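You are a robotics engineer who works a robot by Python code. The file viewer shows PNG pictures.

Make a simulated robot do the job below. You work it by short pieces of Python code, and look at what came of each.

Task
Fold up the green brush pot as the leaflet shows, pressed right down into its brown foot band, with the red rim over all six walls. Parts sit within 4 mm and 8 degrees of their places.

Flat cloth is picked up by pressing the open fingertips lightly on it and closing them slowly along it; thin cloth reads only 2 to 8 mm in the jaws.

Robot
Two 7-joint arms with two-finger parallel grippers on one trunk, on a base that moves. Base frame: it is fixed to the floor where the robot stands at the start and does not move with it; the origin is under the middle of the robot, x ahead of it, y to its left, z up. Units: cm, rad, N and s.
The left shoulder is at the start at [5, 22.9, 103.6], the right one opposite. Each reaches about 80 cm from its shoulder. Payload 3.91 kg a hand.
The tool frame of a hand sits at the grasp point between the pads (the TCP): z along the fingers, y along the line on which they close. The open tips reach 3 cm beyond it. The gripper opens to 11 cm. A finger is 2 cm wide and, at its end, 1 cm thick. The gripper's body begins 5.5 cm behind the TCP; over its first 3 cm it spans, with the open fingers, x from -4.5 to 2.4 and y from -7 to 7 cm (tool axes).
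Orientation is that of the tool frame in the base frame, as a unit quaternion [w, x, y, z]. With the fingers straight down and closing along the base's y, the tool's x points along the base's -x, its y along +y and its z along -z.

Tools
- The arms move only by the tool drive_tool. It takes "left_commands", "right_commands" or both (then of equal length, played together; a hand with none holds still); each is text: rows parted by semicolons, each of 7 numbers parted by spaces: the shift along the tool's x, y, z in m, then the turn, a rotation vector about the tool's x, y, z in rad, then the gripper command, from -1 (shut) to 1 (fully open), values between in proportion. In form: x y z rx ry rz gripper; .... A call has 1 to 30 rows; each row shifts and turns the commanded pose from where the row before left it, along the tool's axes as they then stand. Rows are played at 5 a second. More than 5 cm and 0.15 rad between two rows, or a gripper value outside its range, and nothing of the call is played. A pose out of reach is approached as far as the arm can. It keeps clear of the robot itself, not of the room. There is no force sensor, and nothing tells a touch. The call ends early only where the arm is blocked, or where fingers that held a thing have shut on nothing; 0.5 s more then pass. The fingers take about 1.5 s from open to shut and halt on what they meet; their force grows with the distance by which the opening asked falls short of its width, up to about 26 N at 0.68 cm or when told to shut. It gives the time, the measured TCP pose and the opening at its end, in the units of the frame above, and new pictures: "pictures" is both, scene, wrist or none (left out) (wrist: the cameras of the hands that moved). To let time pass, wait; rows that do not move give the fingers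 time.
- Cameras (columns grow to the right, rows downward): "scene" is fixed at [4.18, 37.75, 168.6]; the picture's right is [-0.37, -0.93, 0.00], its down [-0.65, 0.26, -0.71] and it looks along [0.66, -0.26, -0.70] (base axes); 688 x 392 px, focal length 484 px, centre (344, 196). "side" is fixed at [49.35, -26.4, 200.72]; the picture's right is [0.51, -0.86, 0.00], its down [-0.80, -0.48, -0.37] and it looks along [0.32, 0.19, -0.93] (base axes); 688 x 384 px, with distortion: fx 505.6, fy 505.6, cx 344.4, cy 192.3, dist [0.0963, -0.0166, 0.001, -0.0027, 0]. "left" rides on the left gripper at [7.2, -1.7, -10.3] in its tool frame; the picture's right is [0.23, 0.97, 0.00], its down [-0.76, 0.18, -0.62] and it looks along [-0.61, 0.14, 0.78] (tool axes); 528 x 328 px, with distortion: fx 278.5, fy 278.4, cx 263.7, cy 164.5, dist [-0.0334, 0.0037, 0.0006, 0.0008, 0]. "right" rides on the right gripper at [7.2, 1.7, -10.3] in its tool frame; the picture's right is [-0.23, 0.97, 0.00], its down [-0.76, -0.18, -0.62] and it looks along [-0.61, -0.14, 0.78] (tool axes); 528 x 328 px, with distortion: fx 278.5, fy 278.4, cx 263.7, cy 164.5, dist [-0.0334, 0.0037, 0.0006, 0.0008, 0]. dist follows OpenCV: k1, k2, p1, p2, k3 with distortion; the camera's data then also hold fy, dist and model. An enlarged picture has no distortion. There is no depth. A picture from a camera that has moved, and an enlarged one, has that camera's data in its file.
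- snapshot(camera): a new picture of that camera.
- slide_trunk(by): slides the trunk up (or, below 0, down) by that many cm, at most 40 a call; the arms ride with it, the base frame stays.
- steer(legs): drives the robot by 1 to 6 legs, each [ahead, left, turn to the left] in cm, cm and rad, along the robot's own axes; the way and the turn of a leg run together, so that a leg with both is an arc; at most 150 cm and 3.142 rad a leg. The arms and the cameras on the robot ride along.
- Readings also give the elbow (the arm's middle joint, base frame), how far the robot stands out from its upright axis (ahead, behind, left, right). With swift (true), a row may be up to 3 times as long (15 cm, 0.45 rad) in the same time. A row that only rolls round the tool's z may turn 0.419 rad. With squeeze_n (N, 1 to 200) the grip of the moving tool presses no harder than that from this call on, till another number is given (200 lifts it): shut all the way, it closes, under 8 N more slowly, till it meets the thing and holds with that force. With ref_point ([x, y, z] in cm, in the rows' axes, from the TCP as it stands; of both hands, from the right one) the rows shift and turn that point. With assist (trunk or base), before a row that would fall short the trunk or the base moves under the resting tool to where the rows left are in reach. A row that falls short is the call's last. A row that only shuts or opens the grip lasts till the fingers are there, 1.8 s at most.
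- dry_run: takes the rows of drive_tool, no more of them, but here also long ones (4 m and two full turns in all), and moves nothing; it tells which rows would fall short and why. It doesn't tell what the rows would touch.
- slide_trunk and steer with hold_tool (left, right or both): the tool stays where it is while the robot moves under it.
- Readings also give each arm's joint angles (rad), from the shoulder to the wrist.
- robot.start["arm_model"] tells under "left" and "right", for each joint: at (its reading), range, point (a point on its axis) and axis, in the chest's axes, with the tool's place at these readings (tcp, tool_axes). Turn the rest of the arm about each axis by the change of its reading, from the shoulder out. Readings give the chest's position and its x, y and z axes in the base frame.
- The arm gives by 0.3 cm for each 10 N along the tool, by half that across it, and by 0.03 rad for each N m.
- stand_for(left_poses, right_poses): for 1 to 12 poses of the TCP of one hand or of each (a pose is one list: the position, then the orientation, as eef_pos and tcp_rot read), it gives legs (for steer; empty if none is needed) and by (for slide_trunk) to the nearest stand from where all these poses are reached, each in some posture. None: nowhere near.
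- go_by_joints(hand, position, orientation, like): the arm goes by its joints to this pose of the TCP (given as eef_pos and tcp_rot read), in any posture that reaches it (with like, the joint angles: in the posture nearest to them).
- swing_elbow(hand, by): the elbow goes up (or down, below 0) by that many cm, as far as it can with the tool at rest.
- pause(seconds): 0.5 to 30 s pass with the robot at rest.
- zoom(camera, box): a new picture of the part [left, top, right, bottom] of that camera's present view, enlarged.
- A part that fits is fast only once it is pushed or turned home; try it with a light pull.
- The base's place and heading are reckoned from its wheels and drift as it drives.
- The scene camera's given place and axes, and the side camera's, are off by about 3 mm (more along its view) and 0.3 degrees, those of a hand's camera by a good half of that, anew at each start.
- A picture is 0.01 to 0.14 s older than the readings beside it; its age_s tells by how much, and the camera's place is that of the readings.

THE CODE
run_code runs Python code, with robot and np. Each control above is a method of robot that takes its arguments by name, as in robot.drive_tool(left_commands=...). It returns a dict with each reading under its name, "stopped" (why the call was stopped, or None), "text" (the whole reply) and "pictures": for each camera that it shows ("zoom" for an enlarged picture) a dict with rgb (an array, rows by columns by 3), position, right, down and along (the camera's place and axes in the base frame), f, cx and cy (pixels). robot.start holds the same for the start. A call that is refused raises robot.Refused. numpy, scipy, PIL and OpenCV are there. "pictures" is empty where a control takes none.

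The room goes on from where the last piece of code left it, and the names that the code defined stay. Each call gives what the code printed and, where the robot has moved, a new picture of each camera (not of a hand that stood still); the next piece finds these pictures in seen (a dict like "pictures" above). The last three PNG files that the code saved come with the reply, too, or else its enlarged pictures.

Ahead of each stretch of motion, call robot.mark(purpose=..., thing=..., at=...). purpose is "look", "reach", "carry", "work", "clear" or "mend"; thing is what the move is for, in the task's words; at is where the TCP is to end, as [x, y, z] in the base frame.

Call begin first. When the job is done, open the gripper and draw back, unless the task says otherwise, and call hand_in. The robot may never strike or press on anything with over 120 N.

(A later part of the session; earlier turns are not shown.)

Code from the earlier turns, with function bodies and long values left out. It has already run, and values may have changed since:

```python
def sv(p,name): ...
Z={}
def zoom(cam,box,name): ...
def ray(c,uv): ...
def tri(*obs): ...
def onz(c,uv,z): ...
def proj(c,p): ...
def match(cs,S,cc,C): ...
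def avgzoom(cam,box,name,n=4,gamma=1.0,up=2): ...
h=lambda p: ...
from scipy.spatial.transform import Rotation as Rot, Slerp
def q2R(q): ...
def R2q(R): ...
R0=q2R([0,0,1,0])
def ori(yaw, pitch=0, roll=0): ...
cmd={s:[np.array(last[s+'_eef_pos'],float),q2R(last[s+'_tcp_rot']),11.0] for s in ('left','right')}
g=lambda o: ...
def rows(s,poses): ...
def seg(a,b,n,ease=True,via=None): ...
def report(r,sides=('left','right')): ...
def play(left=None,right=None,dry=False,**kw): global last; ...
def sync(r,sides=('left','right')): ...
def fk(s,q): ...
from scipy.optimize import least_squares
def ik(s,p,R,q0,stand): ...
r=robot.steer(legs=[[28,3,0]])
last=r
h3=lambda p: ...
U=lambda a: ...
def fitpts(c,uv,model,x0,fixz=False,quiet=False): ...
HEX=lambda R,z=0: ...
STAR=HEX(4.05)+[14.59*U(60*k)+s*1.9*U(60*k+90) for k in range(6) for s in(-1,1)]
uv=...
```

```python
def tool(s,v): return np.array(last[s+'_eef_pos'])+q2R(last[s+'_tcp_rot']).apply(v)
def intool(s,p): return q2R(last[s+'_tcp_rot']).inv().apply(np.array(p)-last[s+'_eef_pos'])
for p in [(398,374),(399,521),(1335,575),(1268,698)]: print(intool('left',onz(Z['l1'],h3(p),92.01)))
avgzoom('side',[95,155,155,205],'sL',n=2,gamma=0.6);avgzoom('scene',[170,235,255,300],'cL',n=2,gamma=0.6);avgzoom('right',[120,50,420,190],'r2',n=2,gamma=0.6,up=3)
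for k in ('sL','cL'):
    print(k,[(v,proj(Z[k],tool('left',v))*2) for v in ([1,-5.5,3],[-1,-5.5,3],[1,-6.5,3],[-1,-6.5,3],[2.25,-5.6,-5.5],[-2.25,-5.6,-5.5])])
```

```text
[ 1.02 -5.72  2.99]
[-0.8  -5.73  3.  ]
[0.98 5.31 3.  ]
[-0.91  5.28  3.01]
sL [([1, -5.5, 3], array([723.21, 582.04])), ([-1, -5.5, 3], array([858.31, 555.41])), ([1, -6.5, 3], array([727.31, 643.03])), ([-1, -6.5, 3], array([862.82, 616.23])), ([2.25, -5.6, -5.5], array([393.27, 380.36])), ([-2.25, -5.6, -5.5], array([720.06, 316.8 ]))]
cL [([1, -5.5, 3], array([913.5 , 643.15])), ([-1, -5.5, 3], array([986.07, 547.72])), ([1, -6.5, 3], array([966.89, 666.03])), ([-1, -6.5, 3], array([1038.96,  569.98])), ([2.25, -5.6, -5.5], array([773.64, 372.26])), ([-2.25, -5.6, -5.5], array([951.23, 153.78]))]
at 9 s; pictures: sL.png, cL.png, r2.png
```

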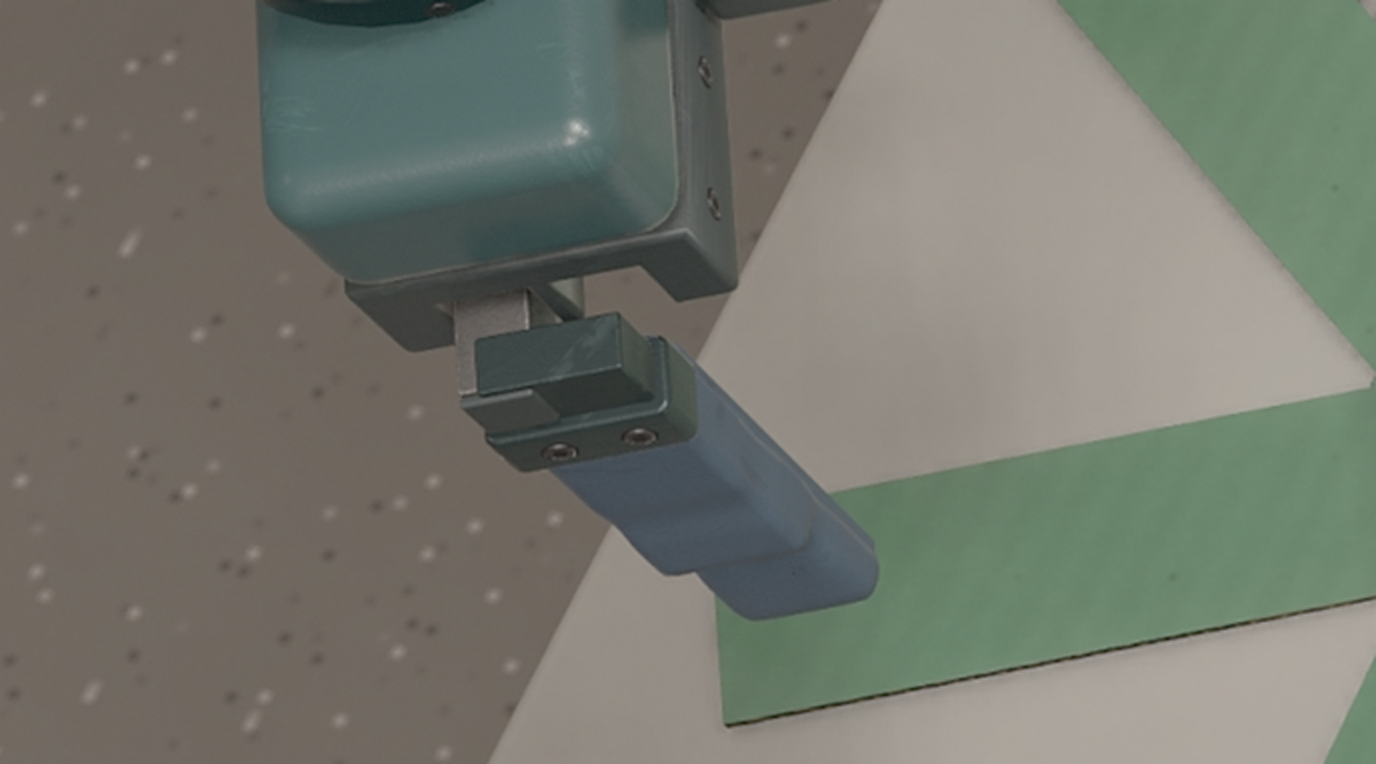

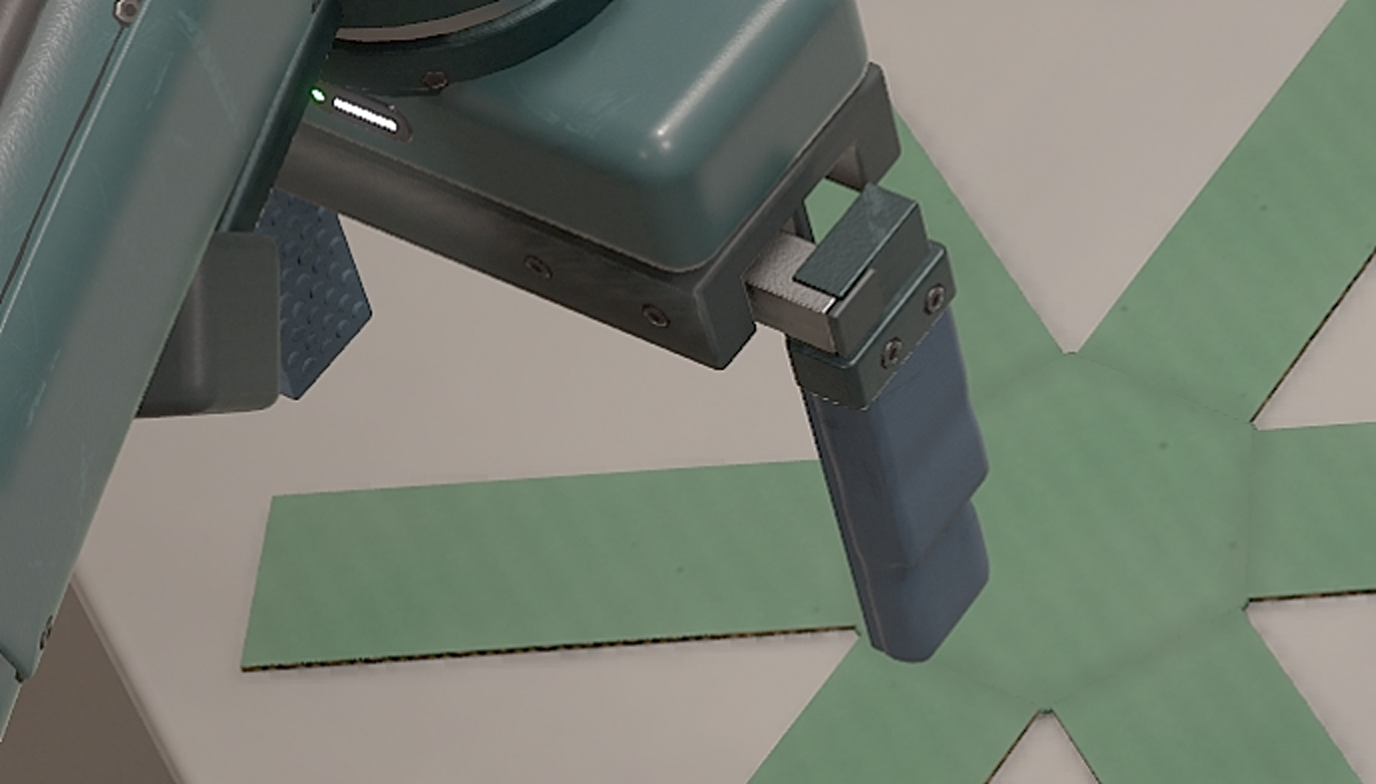

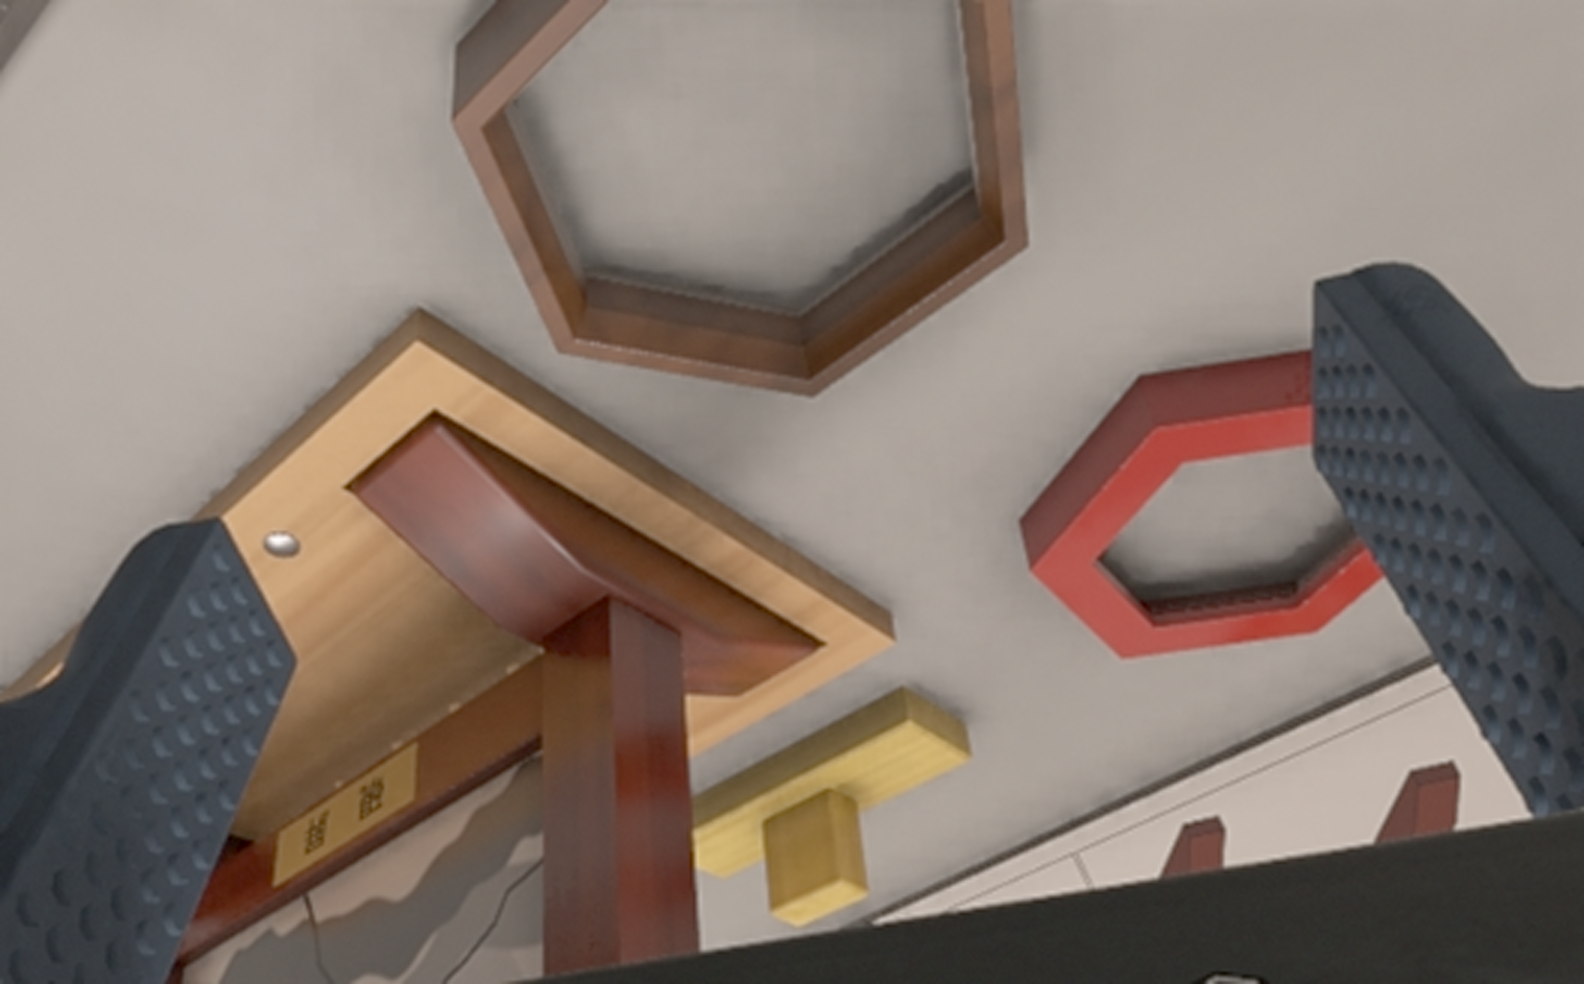

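```python
for s_,c_ in [((409,352),(722,369)),((738,289),(901,152)),((561,452),(892,351)),((639,437),(935,297))]:
    p,e=tri((Z['sL'],h(s_)),(Z['cL'],h(c_)));print(p,e[0],intool('left',p),p-last['left_eef_pos'])
print(intool('left',Z['l1']['position']),intool('right',Z['r1']['position']))
for s_,k in (('left','l0'),('right','r0')): print(R0.inv().apply(Z[k]['position']-np.array(robot.start[s_+'_eef_pos'])))
def ontool(s,c,uv,z):
    o,d=ray(c,uv);o=intool(s,o);d=q2R(last[s+'_tcp_rot']).inv().apply(d);return o+d*(z-o[2])/d[2]
for p in [(219,518),(297,662),(1313,282),(1313,460)]: print(ontool('right',Z['r2'],h3(p),3))
r=robot.snapshot(camera='left');print(r['text'],r.keys(),r['pictures']['left']['position'],Z['l1']['position'])
```

```text
[61.01 39.56 99.99] 0.1634839572779589 [ 2.27 -4.75 -4.99] [-5.02 -1.6   4.98]
[64.13 36.27 99.94] 0.1671310600072759 [-2.28 -4.73 -4.93] [-1.9  -4.89  4.93]
[61.01 37.18 99.29] 0.16106606542579605 [ 0.53 -6.38 -4.28] [-5.02 -3.98  4.28]
[61.74 36.37 99.32] 0.1621594175667357 [-0.56 -6.4  -4.31] [-4.29 -4.79  4.31]
[  7.21  -1.79 -10.18] [  7.3    1.74 -10.29]
[  7.18  -1.71 -10.3 ]
[  7.24   1.56 -10.36]
[ 1.05 -5.56  3.  ]
[-0.87 -5.54  3.  ]
[1.05 5.63 3.  ]
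[-0.86  5.64  3.  ]
taken dict_keys(['stopped', 'text', 'taken', 'pictures']) [ 59.77  45.2  105.18] [ 59.77  45.2  105.18]
at 9 s; pictures: none, as the robot has not moved
```

```python
TZ=79.5
band0=np.array([69.43,4.06,0]);f=U(-16.5)
pg=band0-0.8*f+[0,0,TZ+0.4+3.16]
robot.mark(purpose='reach',thing='brown foot band',at=pg.tolist())
path=seg(cmd['right'],[pg,ori(-16.5,20),10.5],8)
r=play(right=path)
```

```text
stopped None clock 11.4 chest [27.48, 2.97, 103.66]
right [68.55  4.32 83.12] err [-0.11  0.03  0.06] roterr [ 0.17  0.08 -0.28] open 10.7 elbow [62.86, -22.94, 108.2] q [1.737, 0.161, -1.812, 1.855, -1.792, 1.461, -1.131]
at 11 s; pictures: scene, right, side
```

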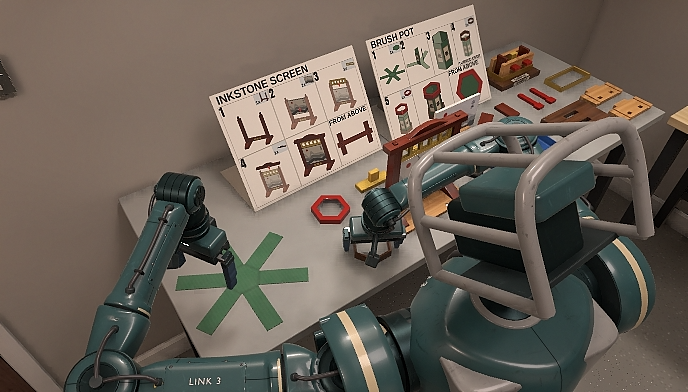

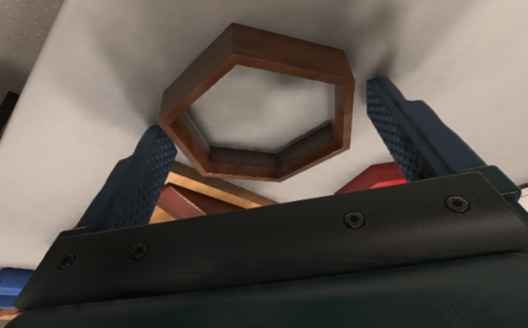

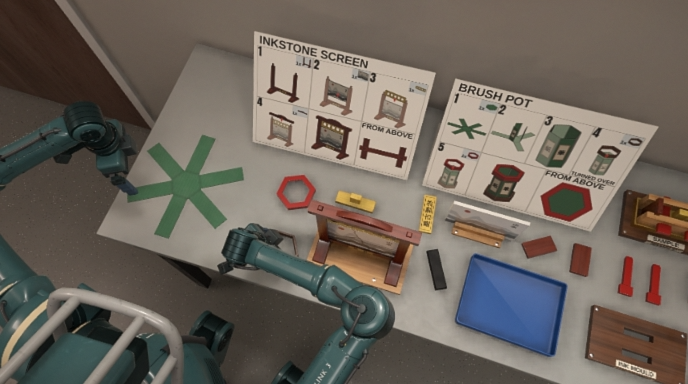

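```python
c=cmd['right']
r=play(right=[[c[0],c[1],0.0]],squeeze_n=12)
if 8.2<r['right_opening']<8.9:
    band1=np.array([67.6,13.6,0]);pp=pg+band1-band0
    robot.mark(purpose='carry',thing='brown foot band',at=pp.tolist())
    path=seg(cmd['right'],[pp,ori(-16.6,20),0.0],10,via=[pg+[0,0,2.5],pp+[0,0,2.5]])
    r=play(right=path)
    avgzoom('right',[140,5,400,195],'r3',n=2,gamma=0.6,up=3)
```

```text
stopped None clock 13.3 chest [27.48, 2.97, 103.66]
right [68.55  4.31 83.12] err [-0.11  0.02  0.06] roterr [ 0.   -0.01 -0.07] open 8.56 elbow [62.86, -22.94, 108.2] q [1.738, 0.161, -1.812, 1.859, -1.796, 1.461, -1.131]
stopped None clock 15.7 chest [27.49, 2.96, 103.66]
right [66.65 13.79 83.1 ] err [-0.18 -0.04  0.04] roterr [-0.02 -0.01  0.14] open 8.55 elbow [62.71, -13.51, 107.59] q [1.712, -0.145, -1.775, 1.6, -1.752, 1.499, -1.094]
at 16 s; pictures: scene, right, side, r3.png
```

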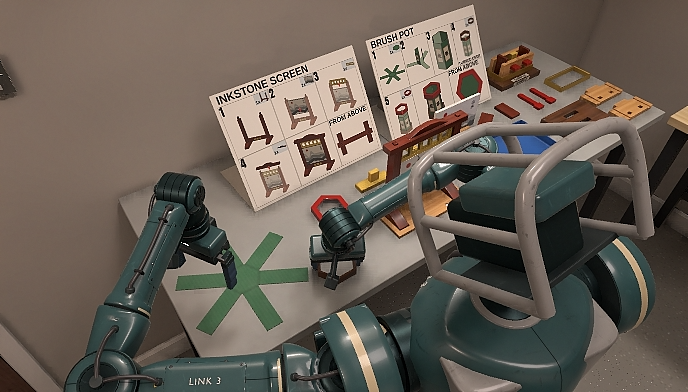

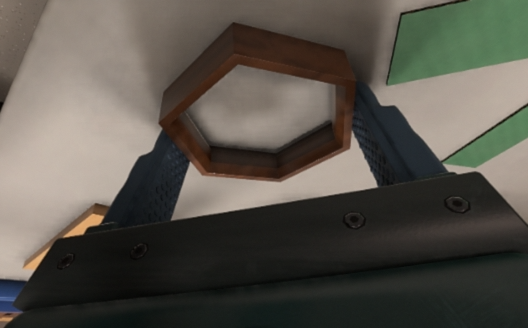

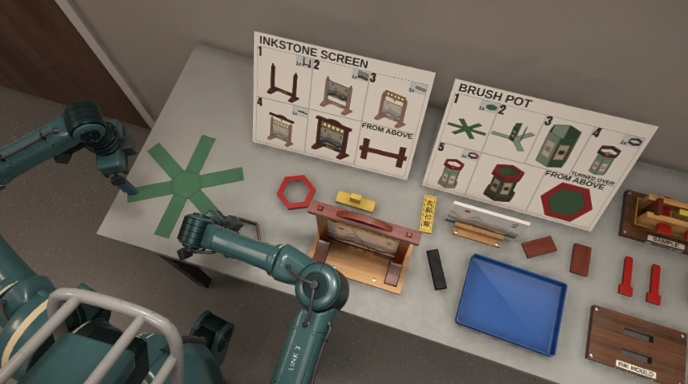

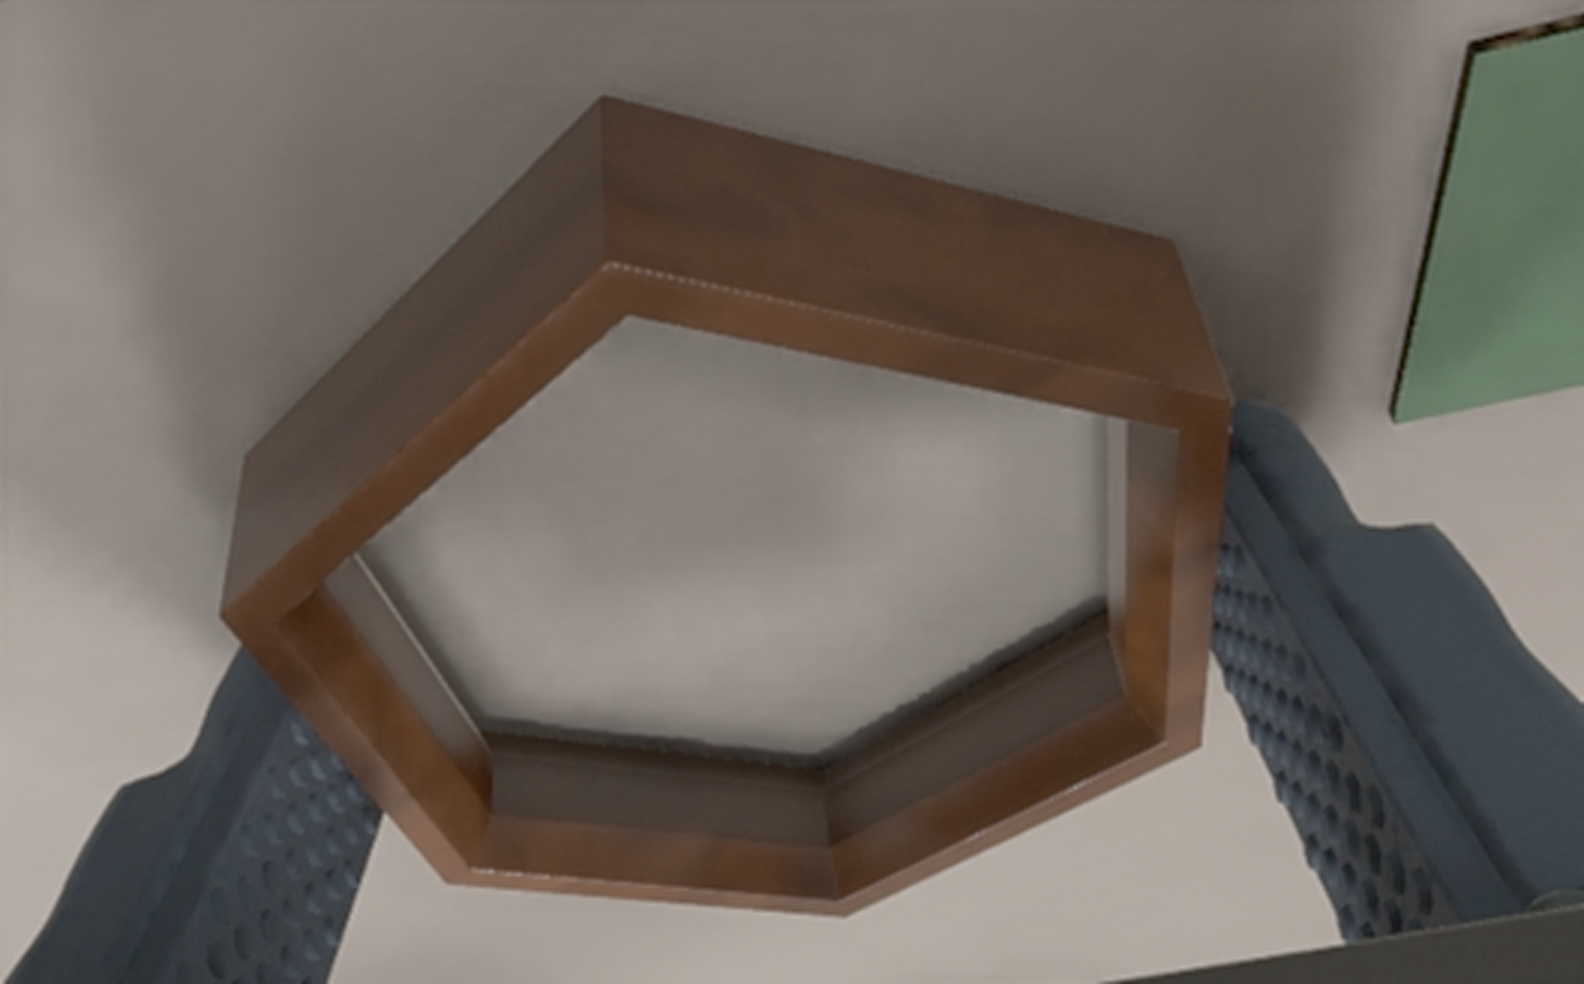

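```python
uv=[h3(p) for p in [(608,263),(1231,400),(1201,746),(848,916),(446,882),(220,614),(602,96),(1172,241),(245,458)]]
b=fitpts(Z['r3'],uv,HEX(5.0)+HEX(5.0,-2.0),[67.6,13.6,81.5,13.4])
print(onz(Z['r3'],h3((1472,52)),79.65),onz(Z['r3'],h3((1395,423)),79.65))
c=cmd['right']
robot.mark(purpose='clear',thing='brown foot band',at=[58,0,93])
r=play(right=[[c[0],c[1],10.0]])
star0=np.array([71.65,34.15,0]);yw=-46.75;RG=6.6
lg=star0-RG*U(yw)
robot.mark(purpose='reach',thing='green brush pot',at=(lg+[0,0,TZ+3]).tolist())
rp_=seg(cmd['right'],[np.array([58,0,93.]),ori(25,20),10.0],11,via=[c[0]+[0,0,7],c[0]+[-2,0,10]])
lp_=seg(cmd['left'],[lg+[0,0,TZ+3+0.7],ori(yw),5.4],11,via=[lg+[0,0,90]])
r=play(left=lp_,right=rp_)
avgzoom('left',[110,0,420,215],'l2',n=2,gamma=0.8,up=3);
```

```text
fit [67.43 13.69 81.75 13.54] rms 0.54 [2, 1, 0, 5, 4, 3, 8, 7, 9]
[65.95 21.06 79.65] [69.74 19.98 79.65]
stopped None clock 16.5 chest [27.47, 2.97, 103.66]
right [66.62 13.83 83.1 ] err [-0.21  0.    0.04] roterr [ 0.   -0.01  0.03] open 9.95 elbow [62.71, -13.47, 107.31] q [1.712, -0.145, -1.775, 1.599, -1.751, 1.499, -1.094]
stopped None clock 19.3 chest [27.5, 2.97, 103.66]
left [67.34 38.96 83.16] err [ 0.21  0.   -0.04] roterr [0.24 0.27 0.08] open 5.38 elbow [42.36, 55.47, 104.42] q [1.667, 1.319, -1.728, 1.969, 1.569, -1.508, -0.168]
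right [57.87 -0.03 93.09] err [-0.13 -0.03  0.09] roterr [-0.09  0.03  0.1 ] open 9.95 elbow [60.05, -31.54, 112.18] q [1.866, 0.449, -1.517, 2.358, -1.604, 1.48, -1.649]
at 19 s; pictures: scene, right, left, side, l2.png
```

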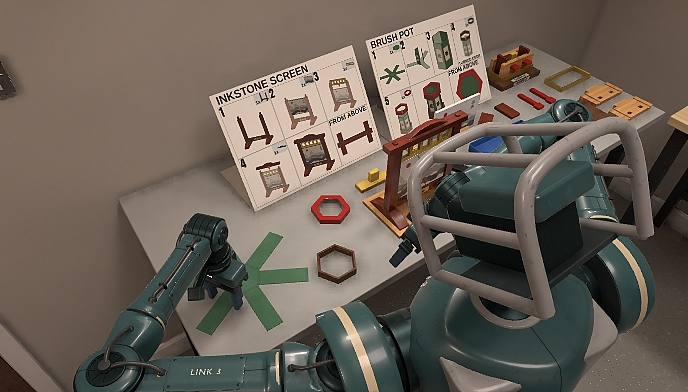

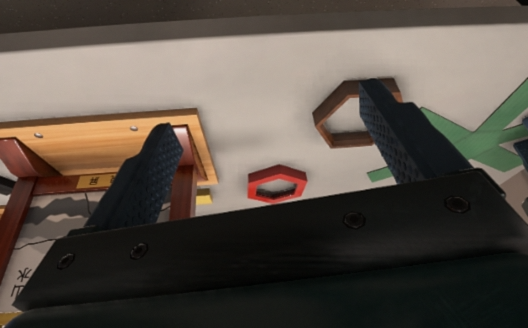

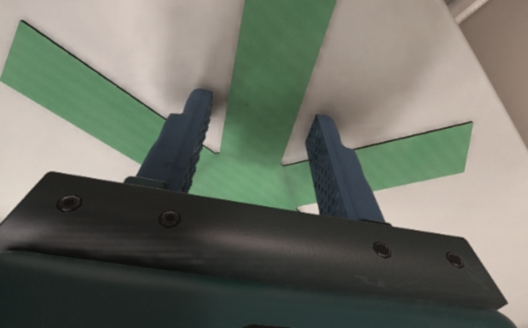

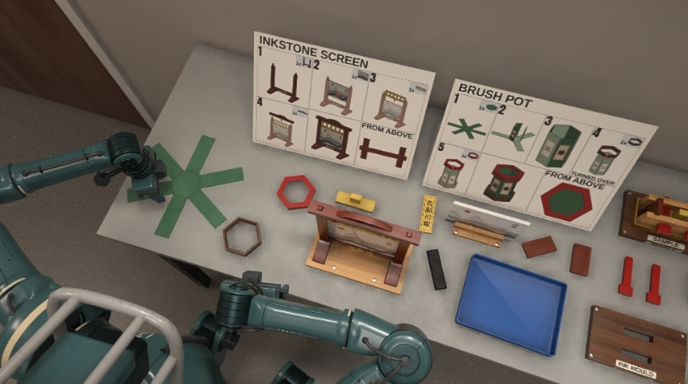

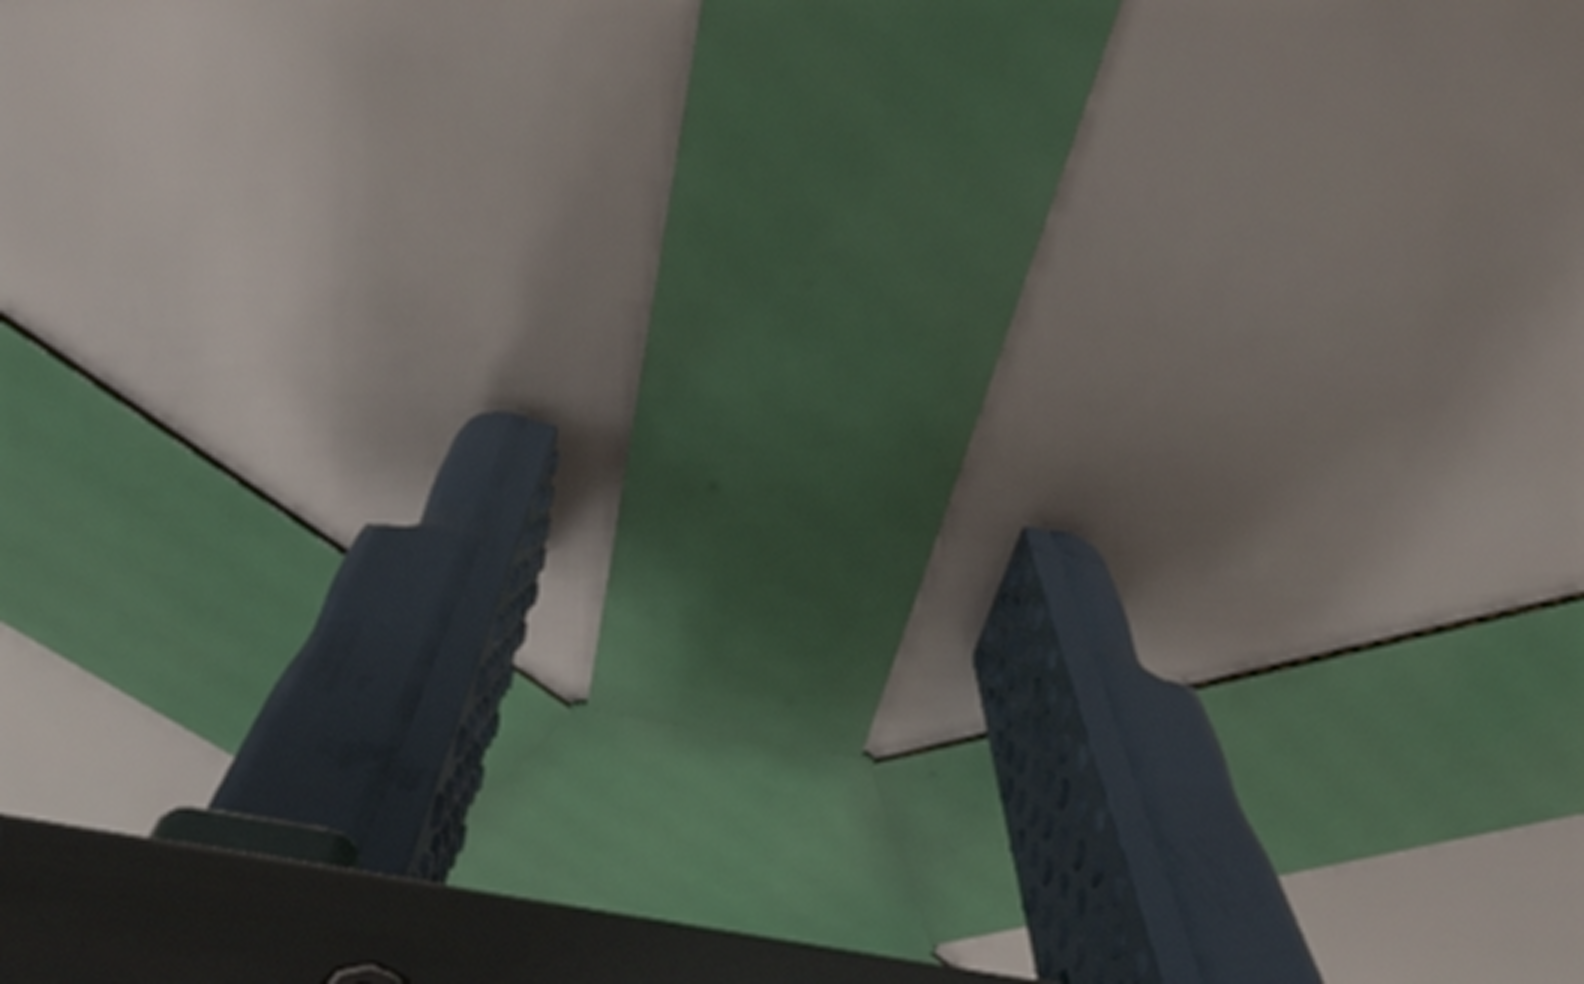

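```python
def mount(s):
    k=Z['l0' if s=='left' else 'r0'];M={a:R0.inv().apply(k[a]) for a in('right','down','along')}
    M['position']=np.array([7.2,-1.7 if s=='left' else 1.7,-10.3]);return M
MT={s:mount(s) for s in('left','right')};print(MT)
def tc(s,c): return dict(c,**MT[s])
for nm,s_,pts in (('l1','left',[(398,374),(399,521),(1335,575),(1268,698)]),('l2','left',[(558,428),(1027,527),(973,657)]),('r2','right',[(219,518),(297,662),(1313,282),(1313,460)])):
    print(nm,[onz(tc(s_,Z[nm]),h3(p),3) for p in pts])
c=tc('left',Z['l2'])
for z in (3.3,3.5,3.7):
    print(z,[onz(c,h3(p),z)[:2] for p in [(703,0),(588,702),(866,752),(1121,0),(579,704),(870,757),(936,953)]])
print(tri((Z['l1'],h3((703,462))),(Z['l2'],h3((579,704)))),tri((Z['l1'],h3((881,499))),(Z['l2'],h3((870,757)))))
avgzoom('side',[215,212,270,260],'sb3',n=2,gamma=0.7);avgzoom('scene',[305,238,368,290],'cb3',n=2,gamma=0.7);
```

```text
{'left': {'right': array([0.23, 0.97, 0.  ]), 'down': array([-0.76,  0.18, -0.62]), 'along': array([-0.61,  0.14,  0.78]), 'position': array([  7.2,  -1.7, -10.3])}, 'right': {'right': array([-0.23,  0.97, -0.  ]), 'down': array([-0.76, -0.18, -0.62]), 'along': array([-0.61, -0.14,  0.78]), 'position': array([  7.2,   1.7, -10.3])}}
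l1 [array([ 0.9 , -5.67,  3.  ]), array([-0.94, -5.67,  3.  ]), array([0.91, 5.47, 3.  ]), array([-1.  ,  5.44,  3.  ])]
l2 [array([ 0.89, -2.88,  3.  ]), array([0.92, 2.68, 3.  ]), array([-1.  ,  2.65,  3.  ])]
r2 [array([ 0.94, -5.59,  3.  ]), array([-0.98, -5.58,  3.  ]), array([0.95, 5.6 , 3.  ]), array([-0.97,  5.61,  3.  ])]
3.3 [array([ 5.31, -2.08]), array([-3.06, -2.07]), array([-3.03,  1.8 ]), array([6.2 , 1.74]), array([-3.12, -2.18]), array([-3.11,  1.88]), array([-6.72,  3.97])]
3.5 [array([ 5.28, -2.08]), array([-3.21, -2.07]), array([-3.18,  1.86]), array([6.19, 1.79]), array([-3.27, -2.19]), array([-3.26,  1.93]), array([-6.92,  4.06])]
3.7 [array([ 5.25, -2.09]), array([-3.36, -2.08]), array([-3.33,  1.91]), array([6.17, 1.85]), array([-3.42, -2.19]), array([-3.41,  1.99]), array([-7.13,  4.14])]
(array([67.28, 35.7 , 80.74]), [0.001018916716003309, 0.001018916716004732]) (array([70.16, 38.25, 80.54]), [0.039123663882325785, 0.03912366388232786])
at 19 s; pictures: sb3.png, cb3.png
```

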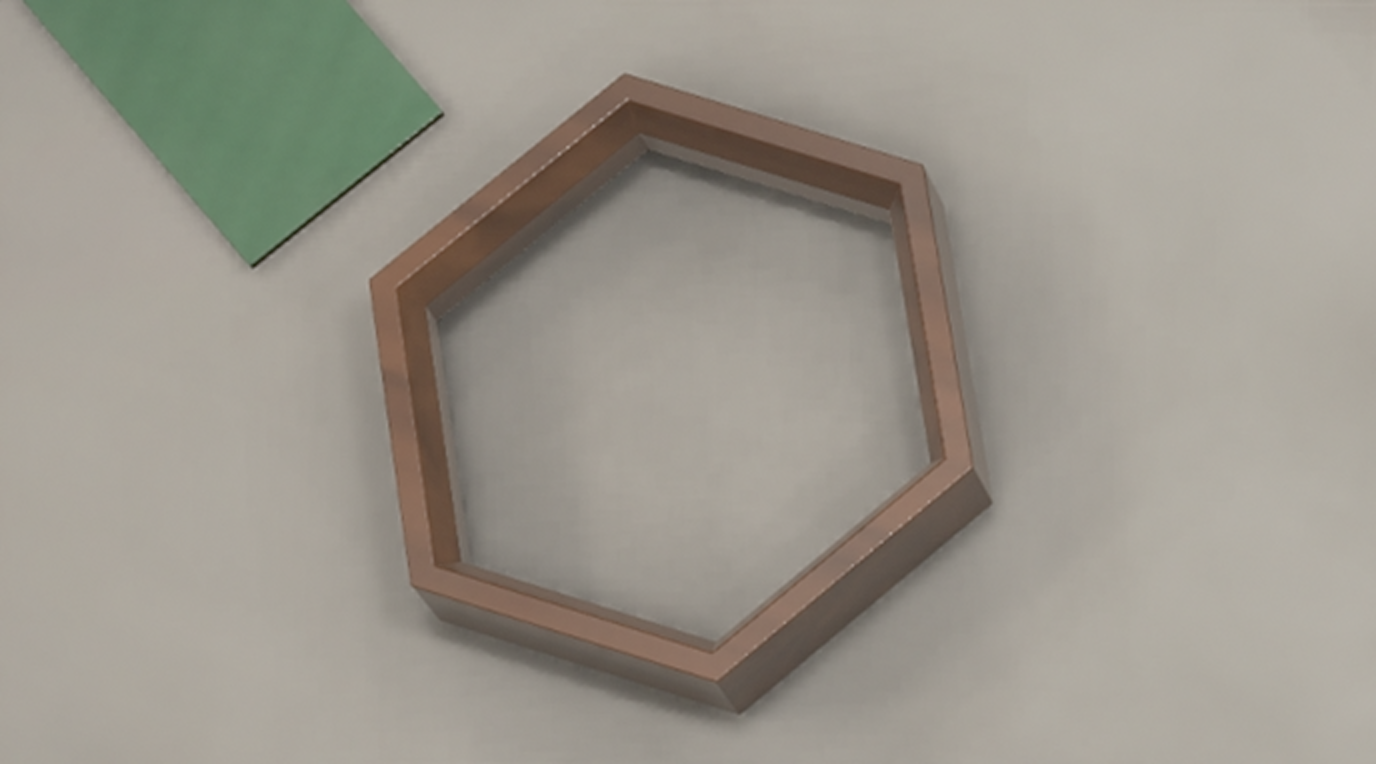

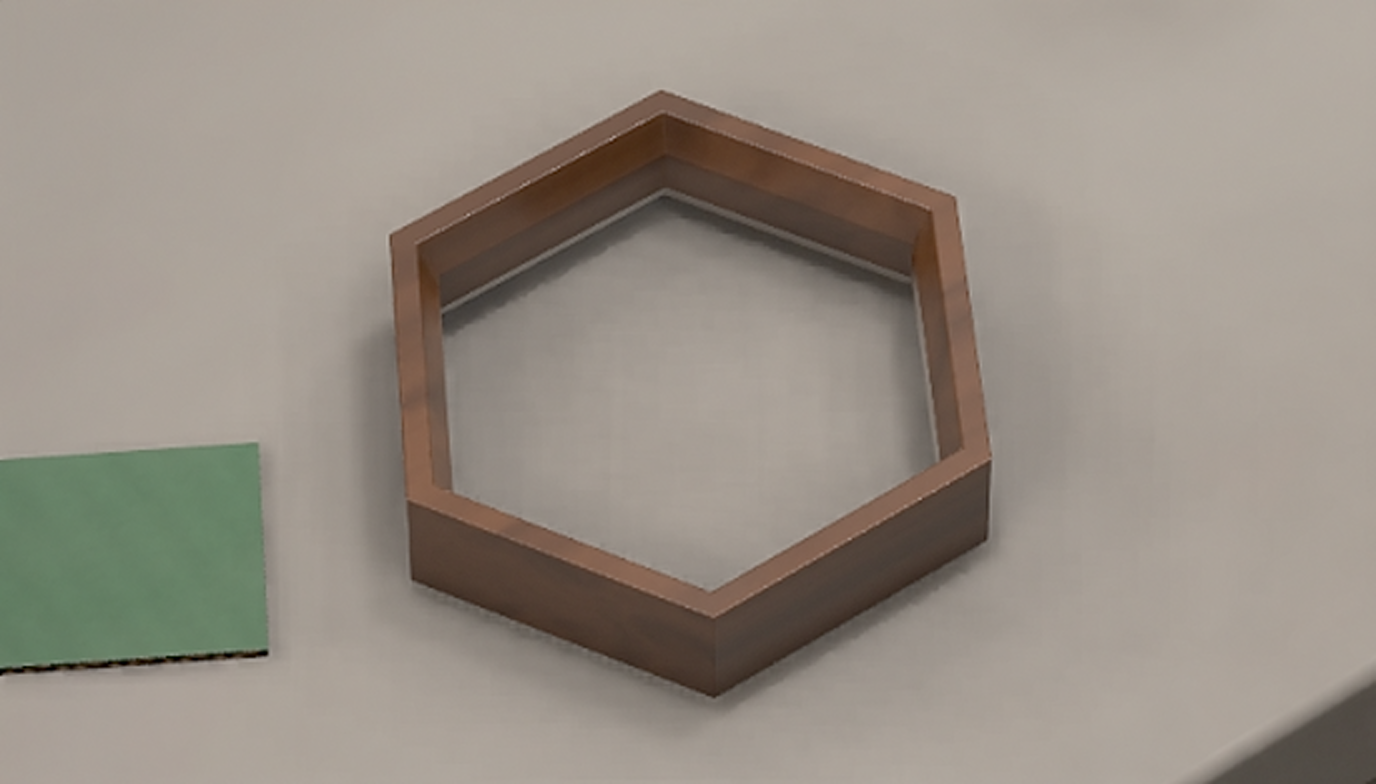

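```python
bS=fitpts(Z['sb3'],[h(p) for p in [(625,73),(924,163),(973,467),(718,682),(413,584),(369,280)]],HEX(5.01),[68,14.3,80.9,13.4],True)
bC=fitpts(Z['cb3'],[h(p) for p in [(661,90),(956,197),(991,459),(716,617),(408,497),(390,236)]],HEX(5.01),[68,14.3,80.9,13.4],True)
c=cmd['left']
r=play(left=seg(c,[np.array([c[0][0],c[0][1],82.52]),c[1],4.8],3))
```

```text
fit [67.83 14.09 80.9  13.42] rms 0.39 [0, 5, 4, 3, 2, 1]
fit [ 68.25  14.34 188.38  13.61] rms 0.66 [5, 4, 3, 2, 1, 0]
stopped None clock 20.1 chest [27.43, 2.92, 103.68]
left [67.34 38.89 82.95] err [ 0.21 -0.07  0.43] roterr [-0.05 -0.11 -0.02] open 4.77 elbow [42.2, 55.24, 103.92] q [1.66, 1.323, -1.726, 1.972, 1.566, -1.496, -0.168]
at 20 s; pictures: scene, left, side
```

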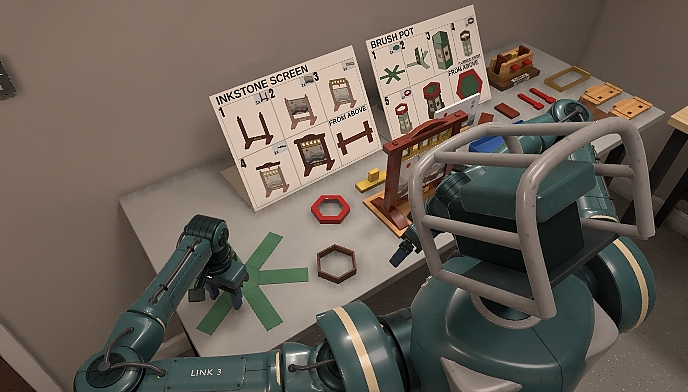

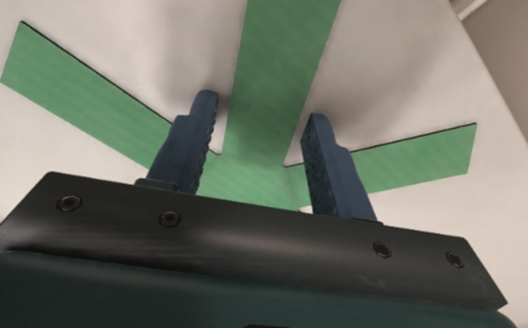

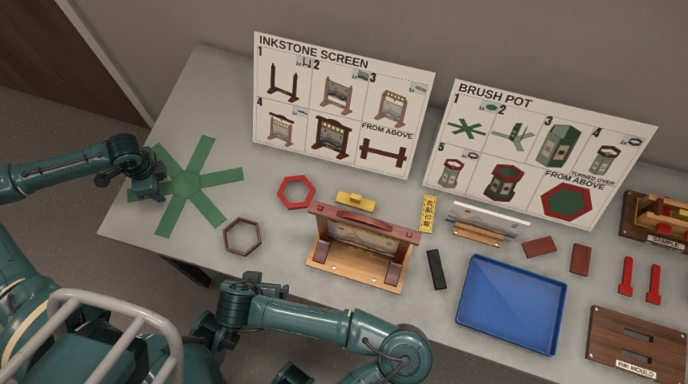

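```python
c=cmd['left']
r=play(left=[[np.array([c[0][0],c[0][1],82.82]),c[1],4.45]],squeeze_n=15)
if r['left_eef_pos'][2]<83.06:
    c=cmd['left'];r=play(left=[[c[0],c[1],0.0]],squeeze_n=15)
avgzoom('left',[170,50,370,215],'l3',n=2,gamma=0.7,up=3);
```

```text
stopped None clock 20.5 chest [27.47, 2.94, 103.65]
left [67.36 38.91 82.95] err [ 0.23 -0.05  0.13] roterr [-0.05 -0.11 -0.02] open 4.51 elbow [42.2, 55.24, 103.92] q [1.66, 1.323, -1.724, 1.972, 1.566, -1.499, -0.168]
stopped None clock 21.5 chest [27.47, 2.94, 103.66]
left [67.19 38.99 82.93] err [0.06 0.03 0.11] roterr [-0.05 -0.11 -0.02] open 3.67 elbow [42.19, 55.26, 104.15] q [1.658, 1.325, -1.724, 1.972, 1.566, -1.497, -0.169]
at 22 s; pictures: scene, left, side, l3.png
```

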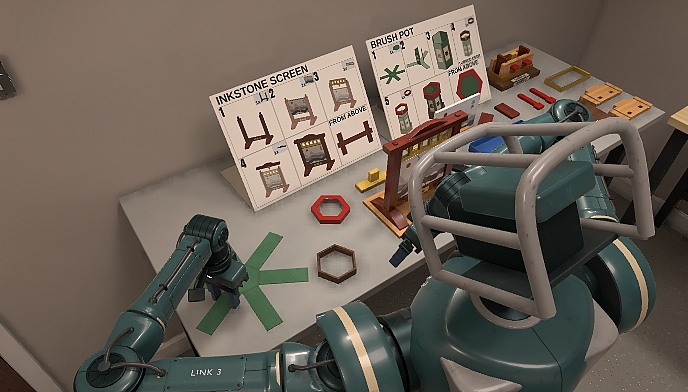

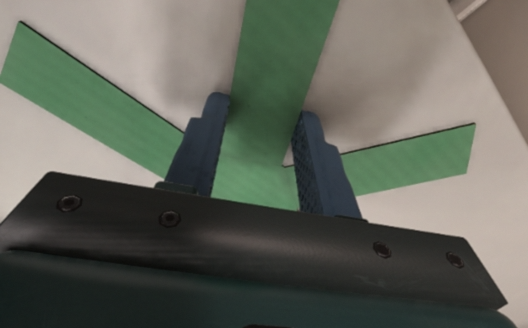

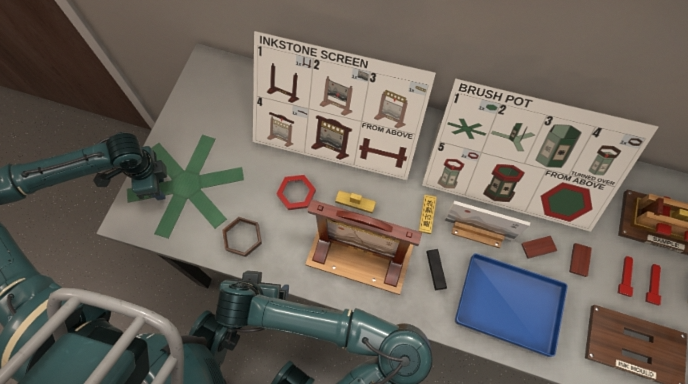

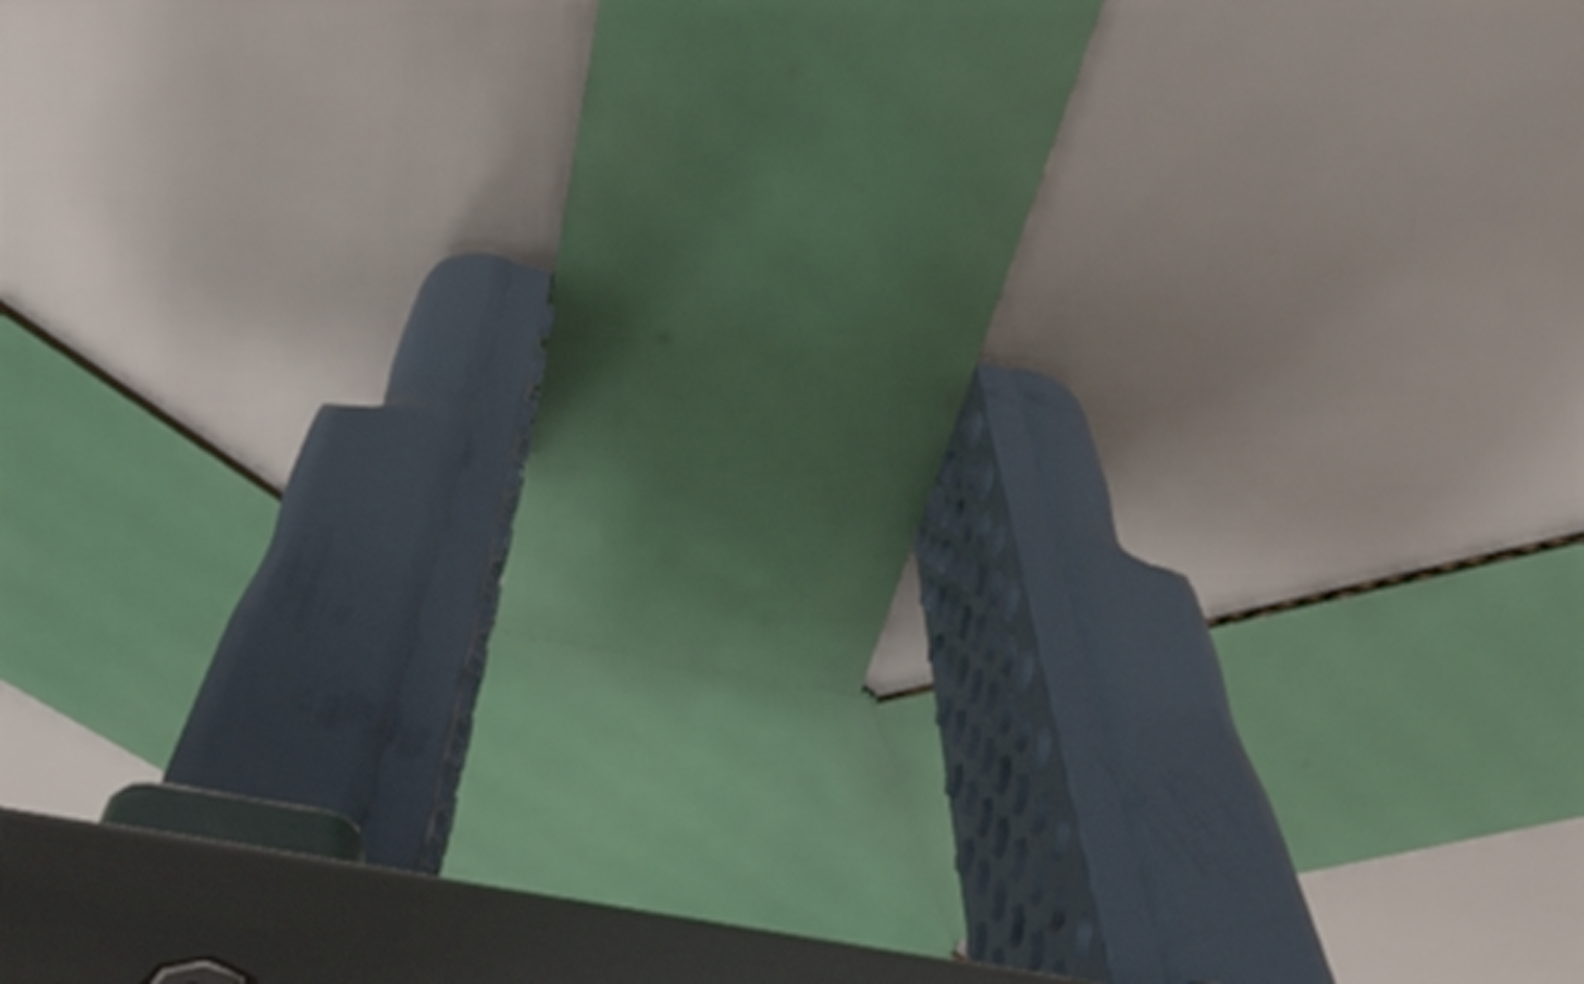

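```python
TZ=79.9
avgzoom('side',[115,120,275,265],'s4',n=2,gamma=0.8);avgzoom('scene',[165,220,370,345],'c4',n=2,gamma=0.8)
Lgrasp=np.array(last['left_eef_pos'])
robot.mark(purpose='carry',thing='green brush pot',at=[62.9,18.2,85.0])
c=cmd['left']
r=play(left=seg(c,[c[0]+[0,0,4.6],c[1],0.0],6))
avgzoom('side',[115,120,275,265],'s5',n=2,gamma=0.8);avgzoom('scene',[165,220,370,345],'c5',n=2,gamma=0.8);avgzoom('right',[300,40,528,200],'r5',n=2,gamma=0.8);
```

```text
stopped None clock 23.0 chest [27.63, 3.05, 103.58]
left [67.18 39.02 87.55] err [0.05 0.06 0.13] roterr [-0.05 -0.11 -0.02] open 3.67 elbow [42.06, 55.62, 105.09] q [1.787, 1.323, -1.723, 1.97, 1.642, -1.604, -0.171]
at 23 s; pictures: scene, left, side, s5.png, c5.png, r5.png
```

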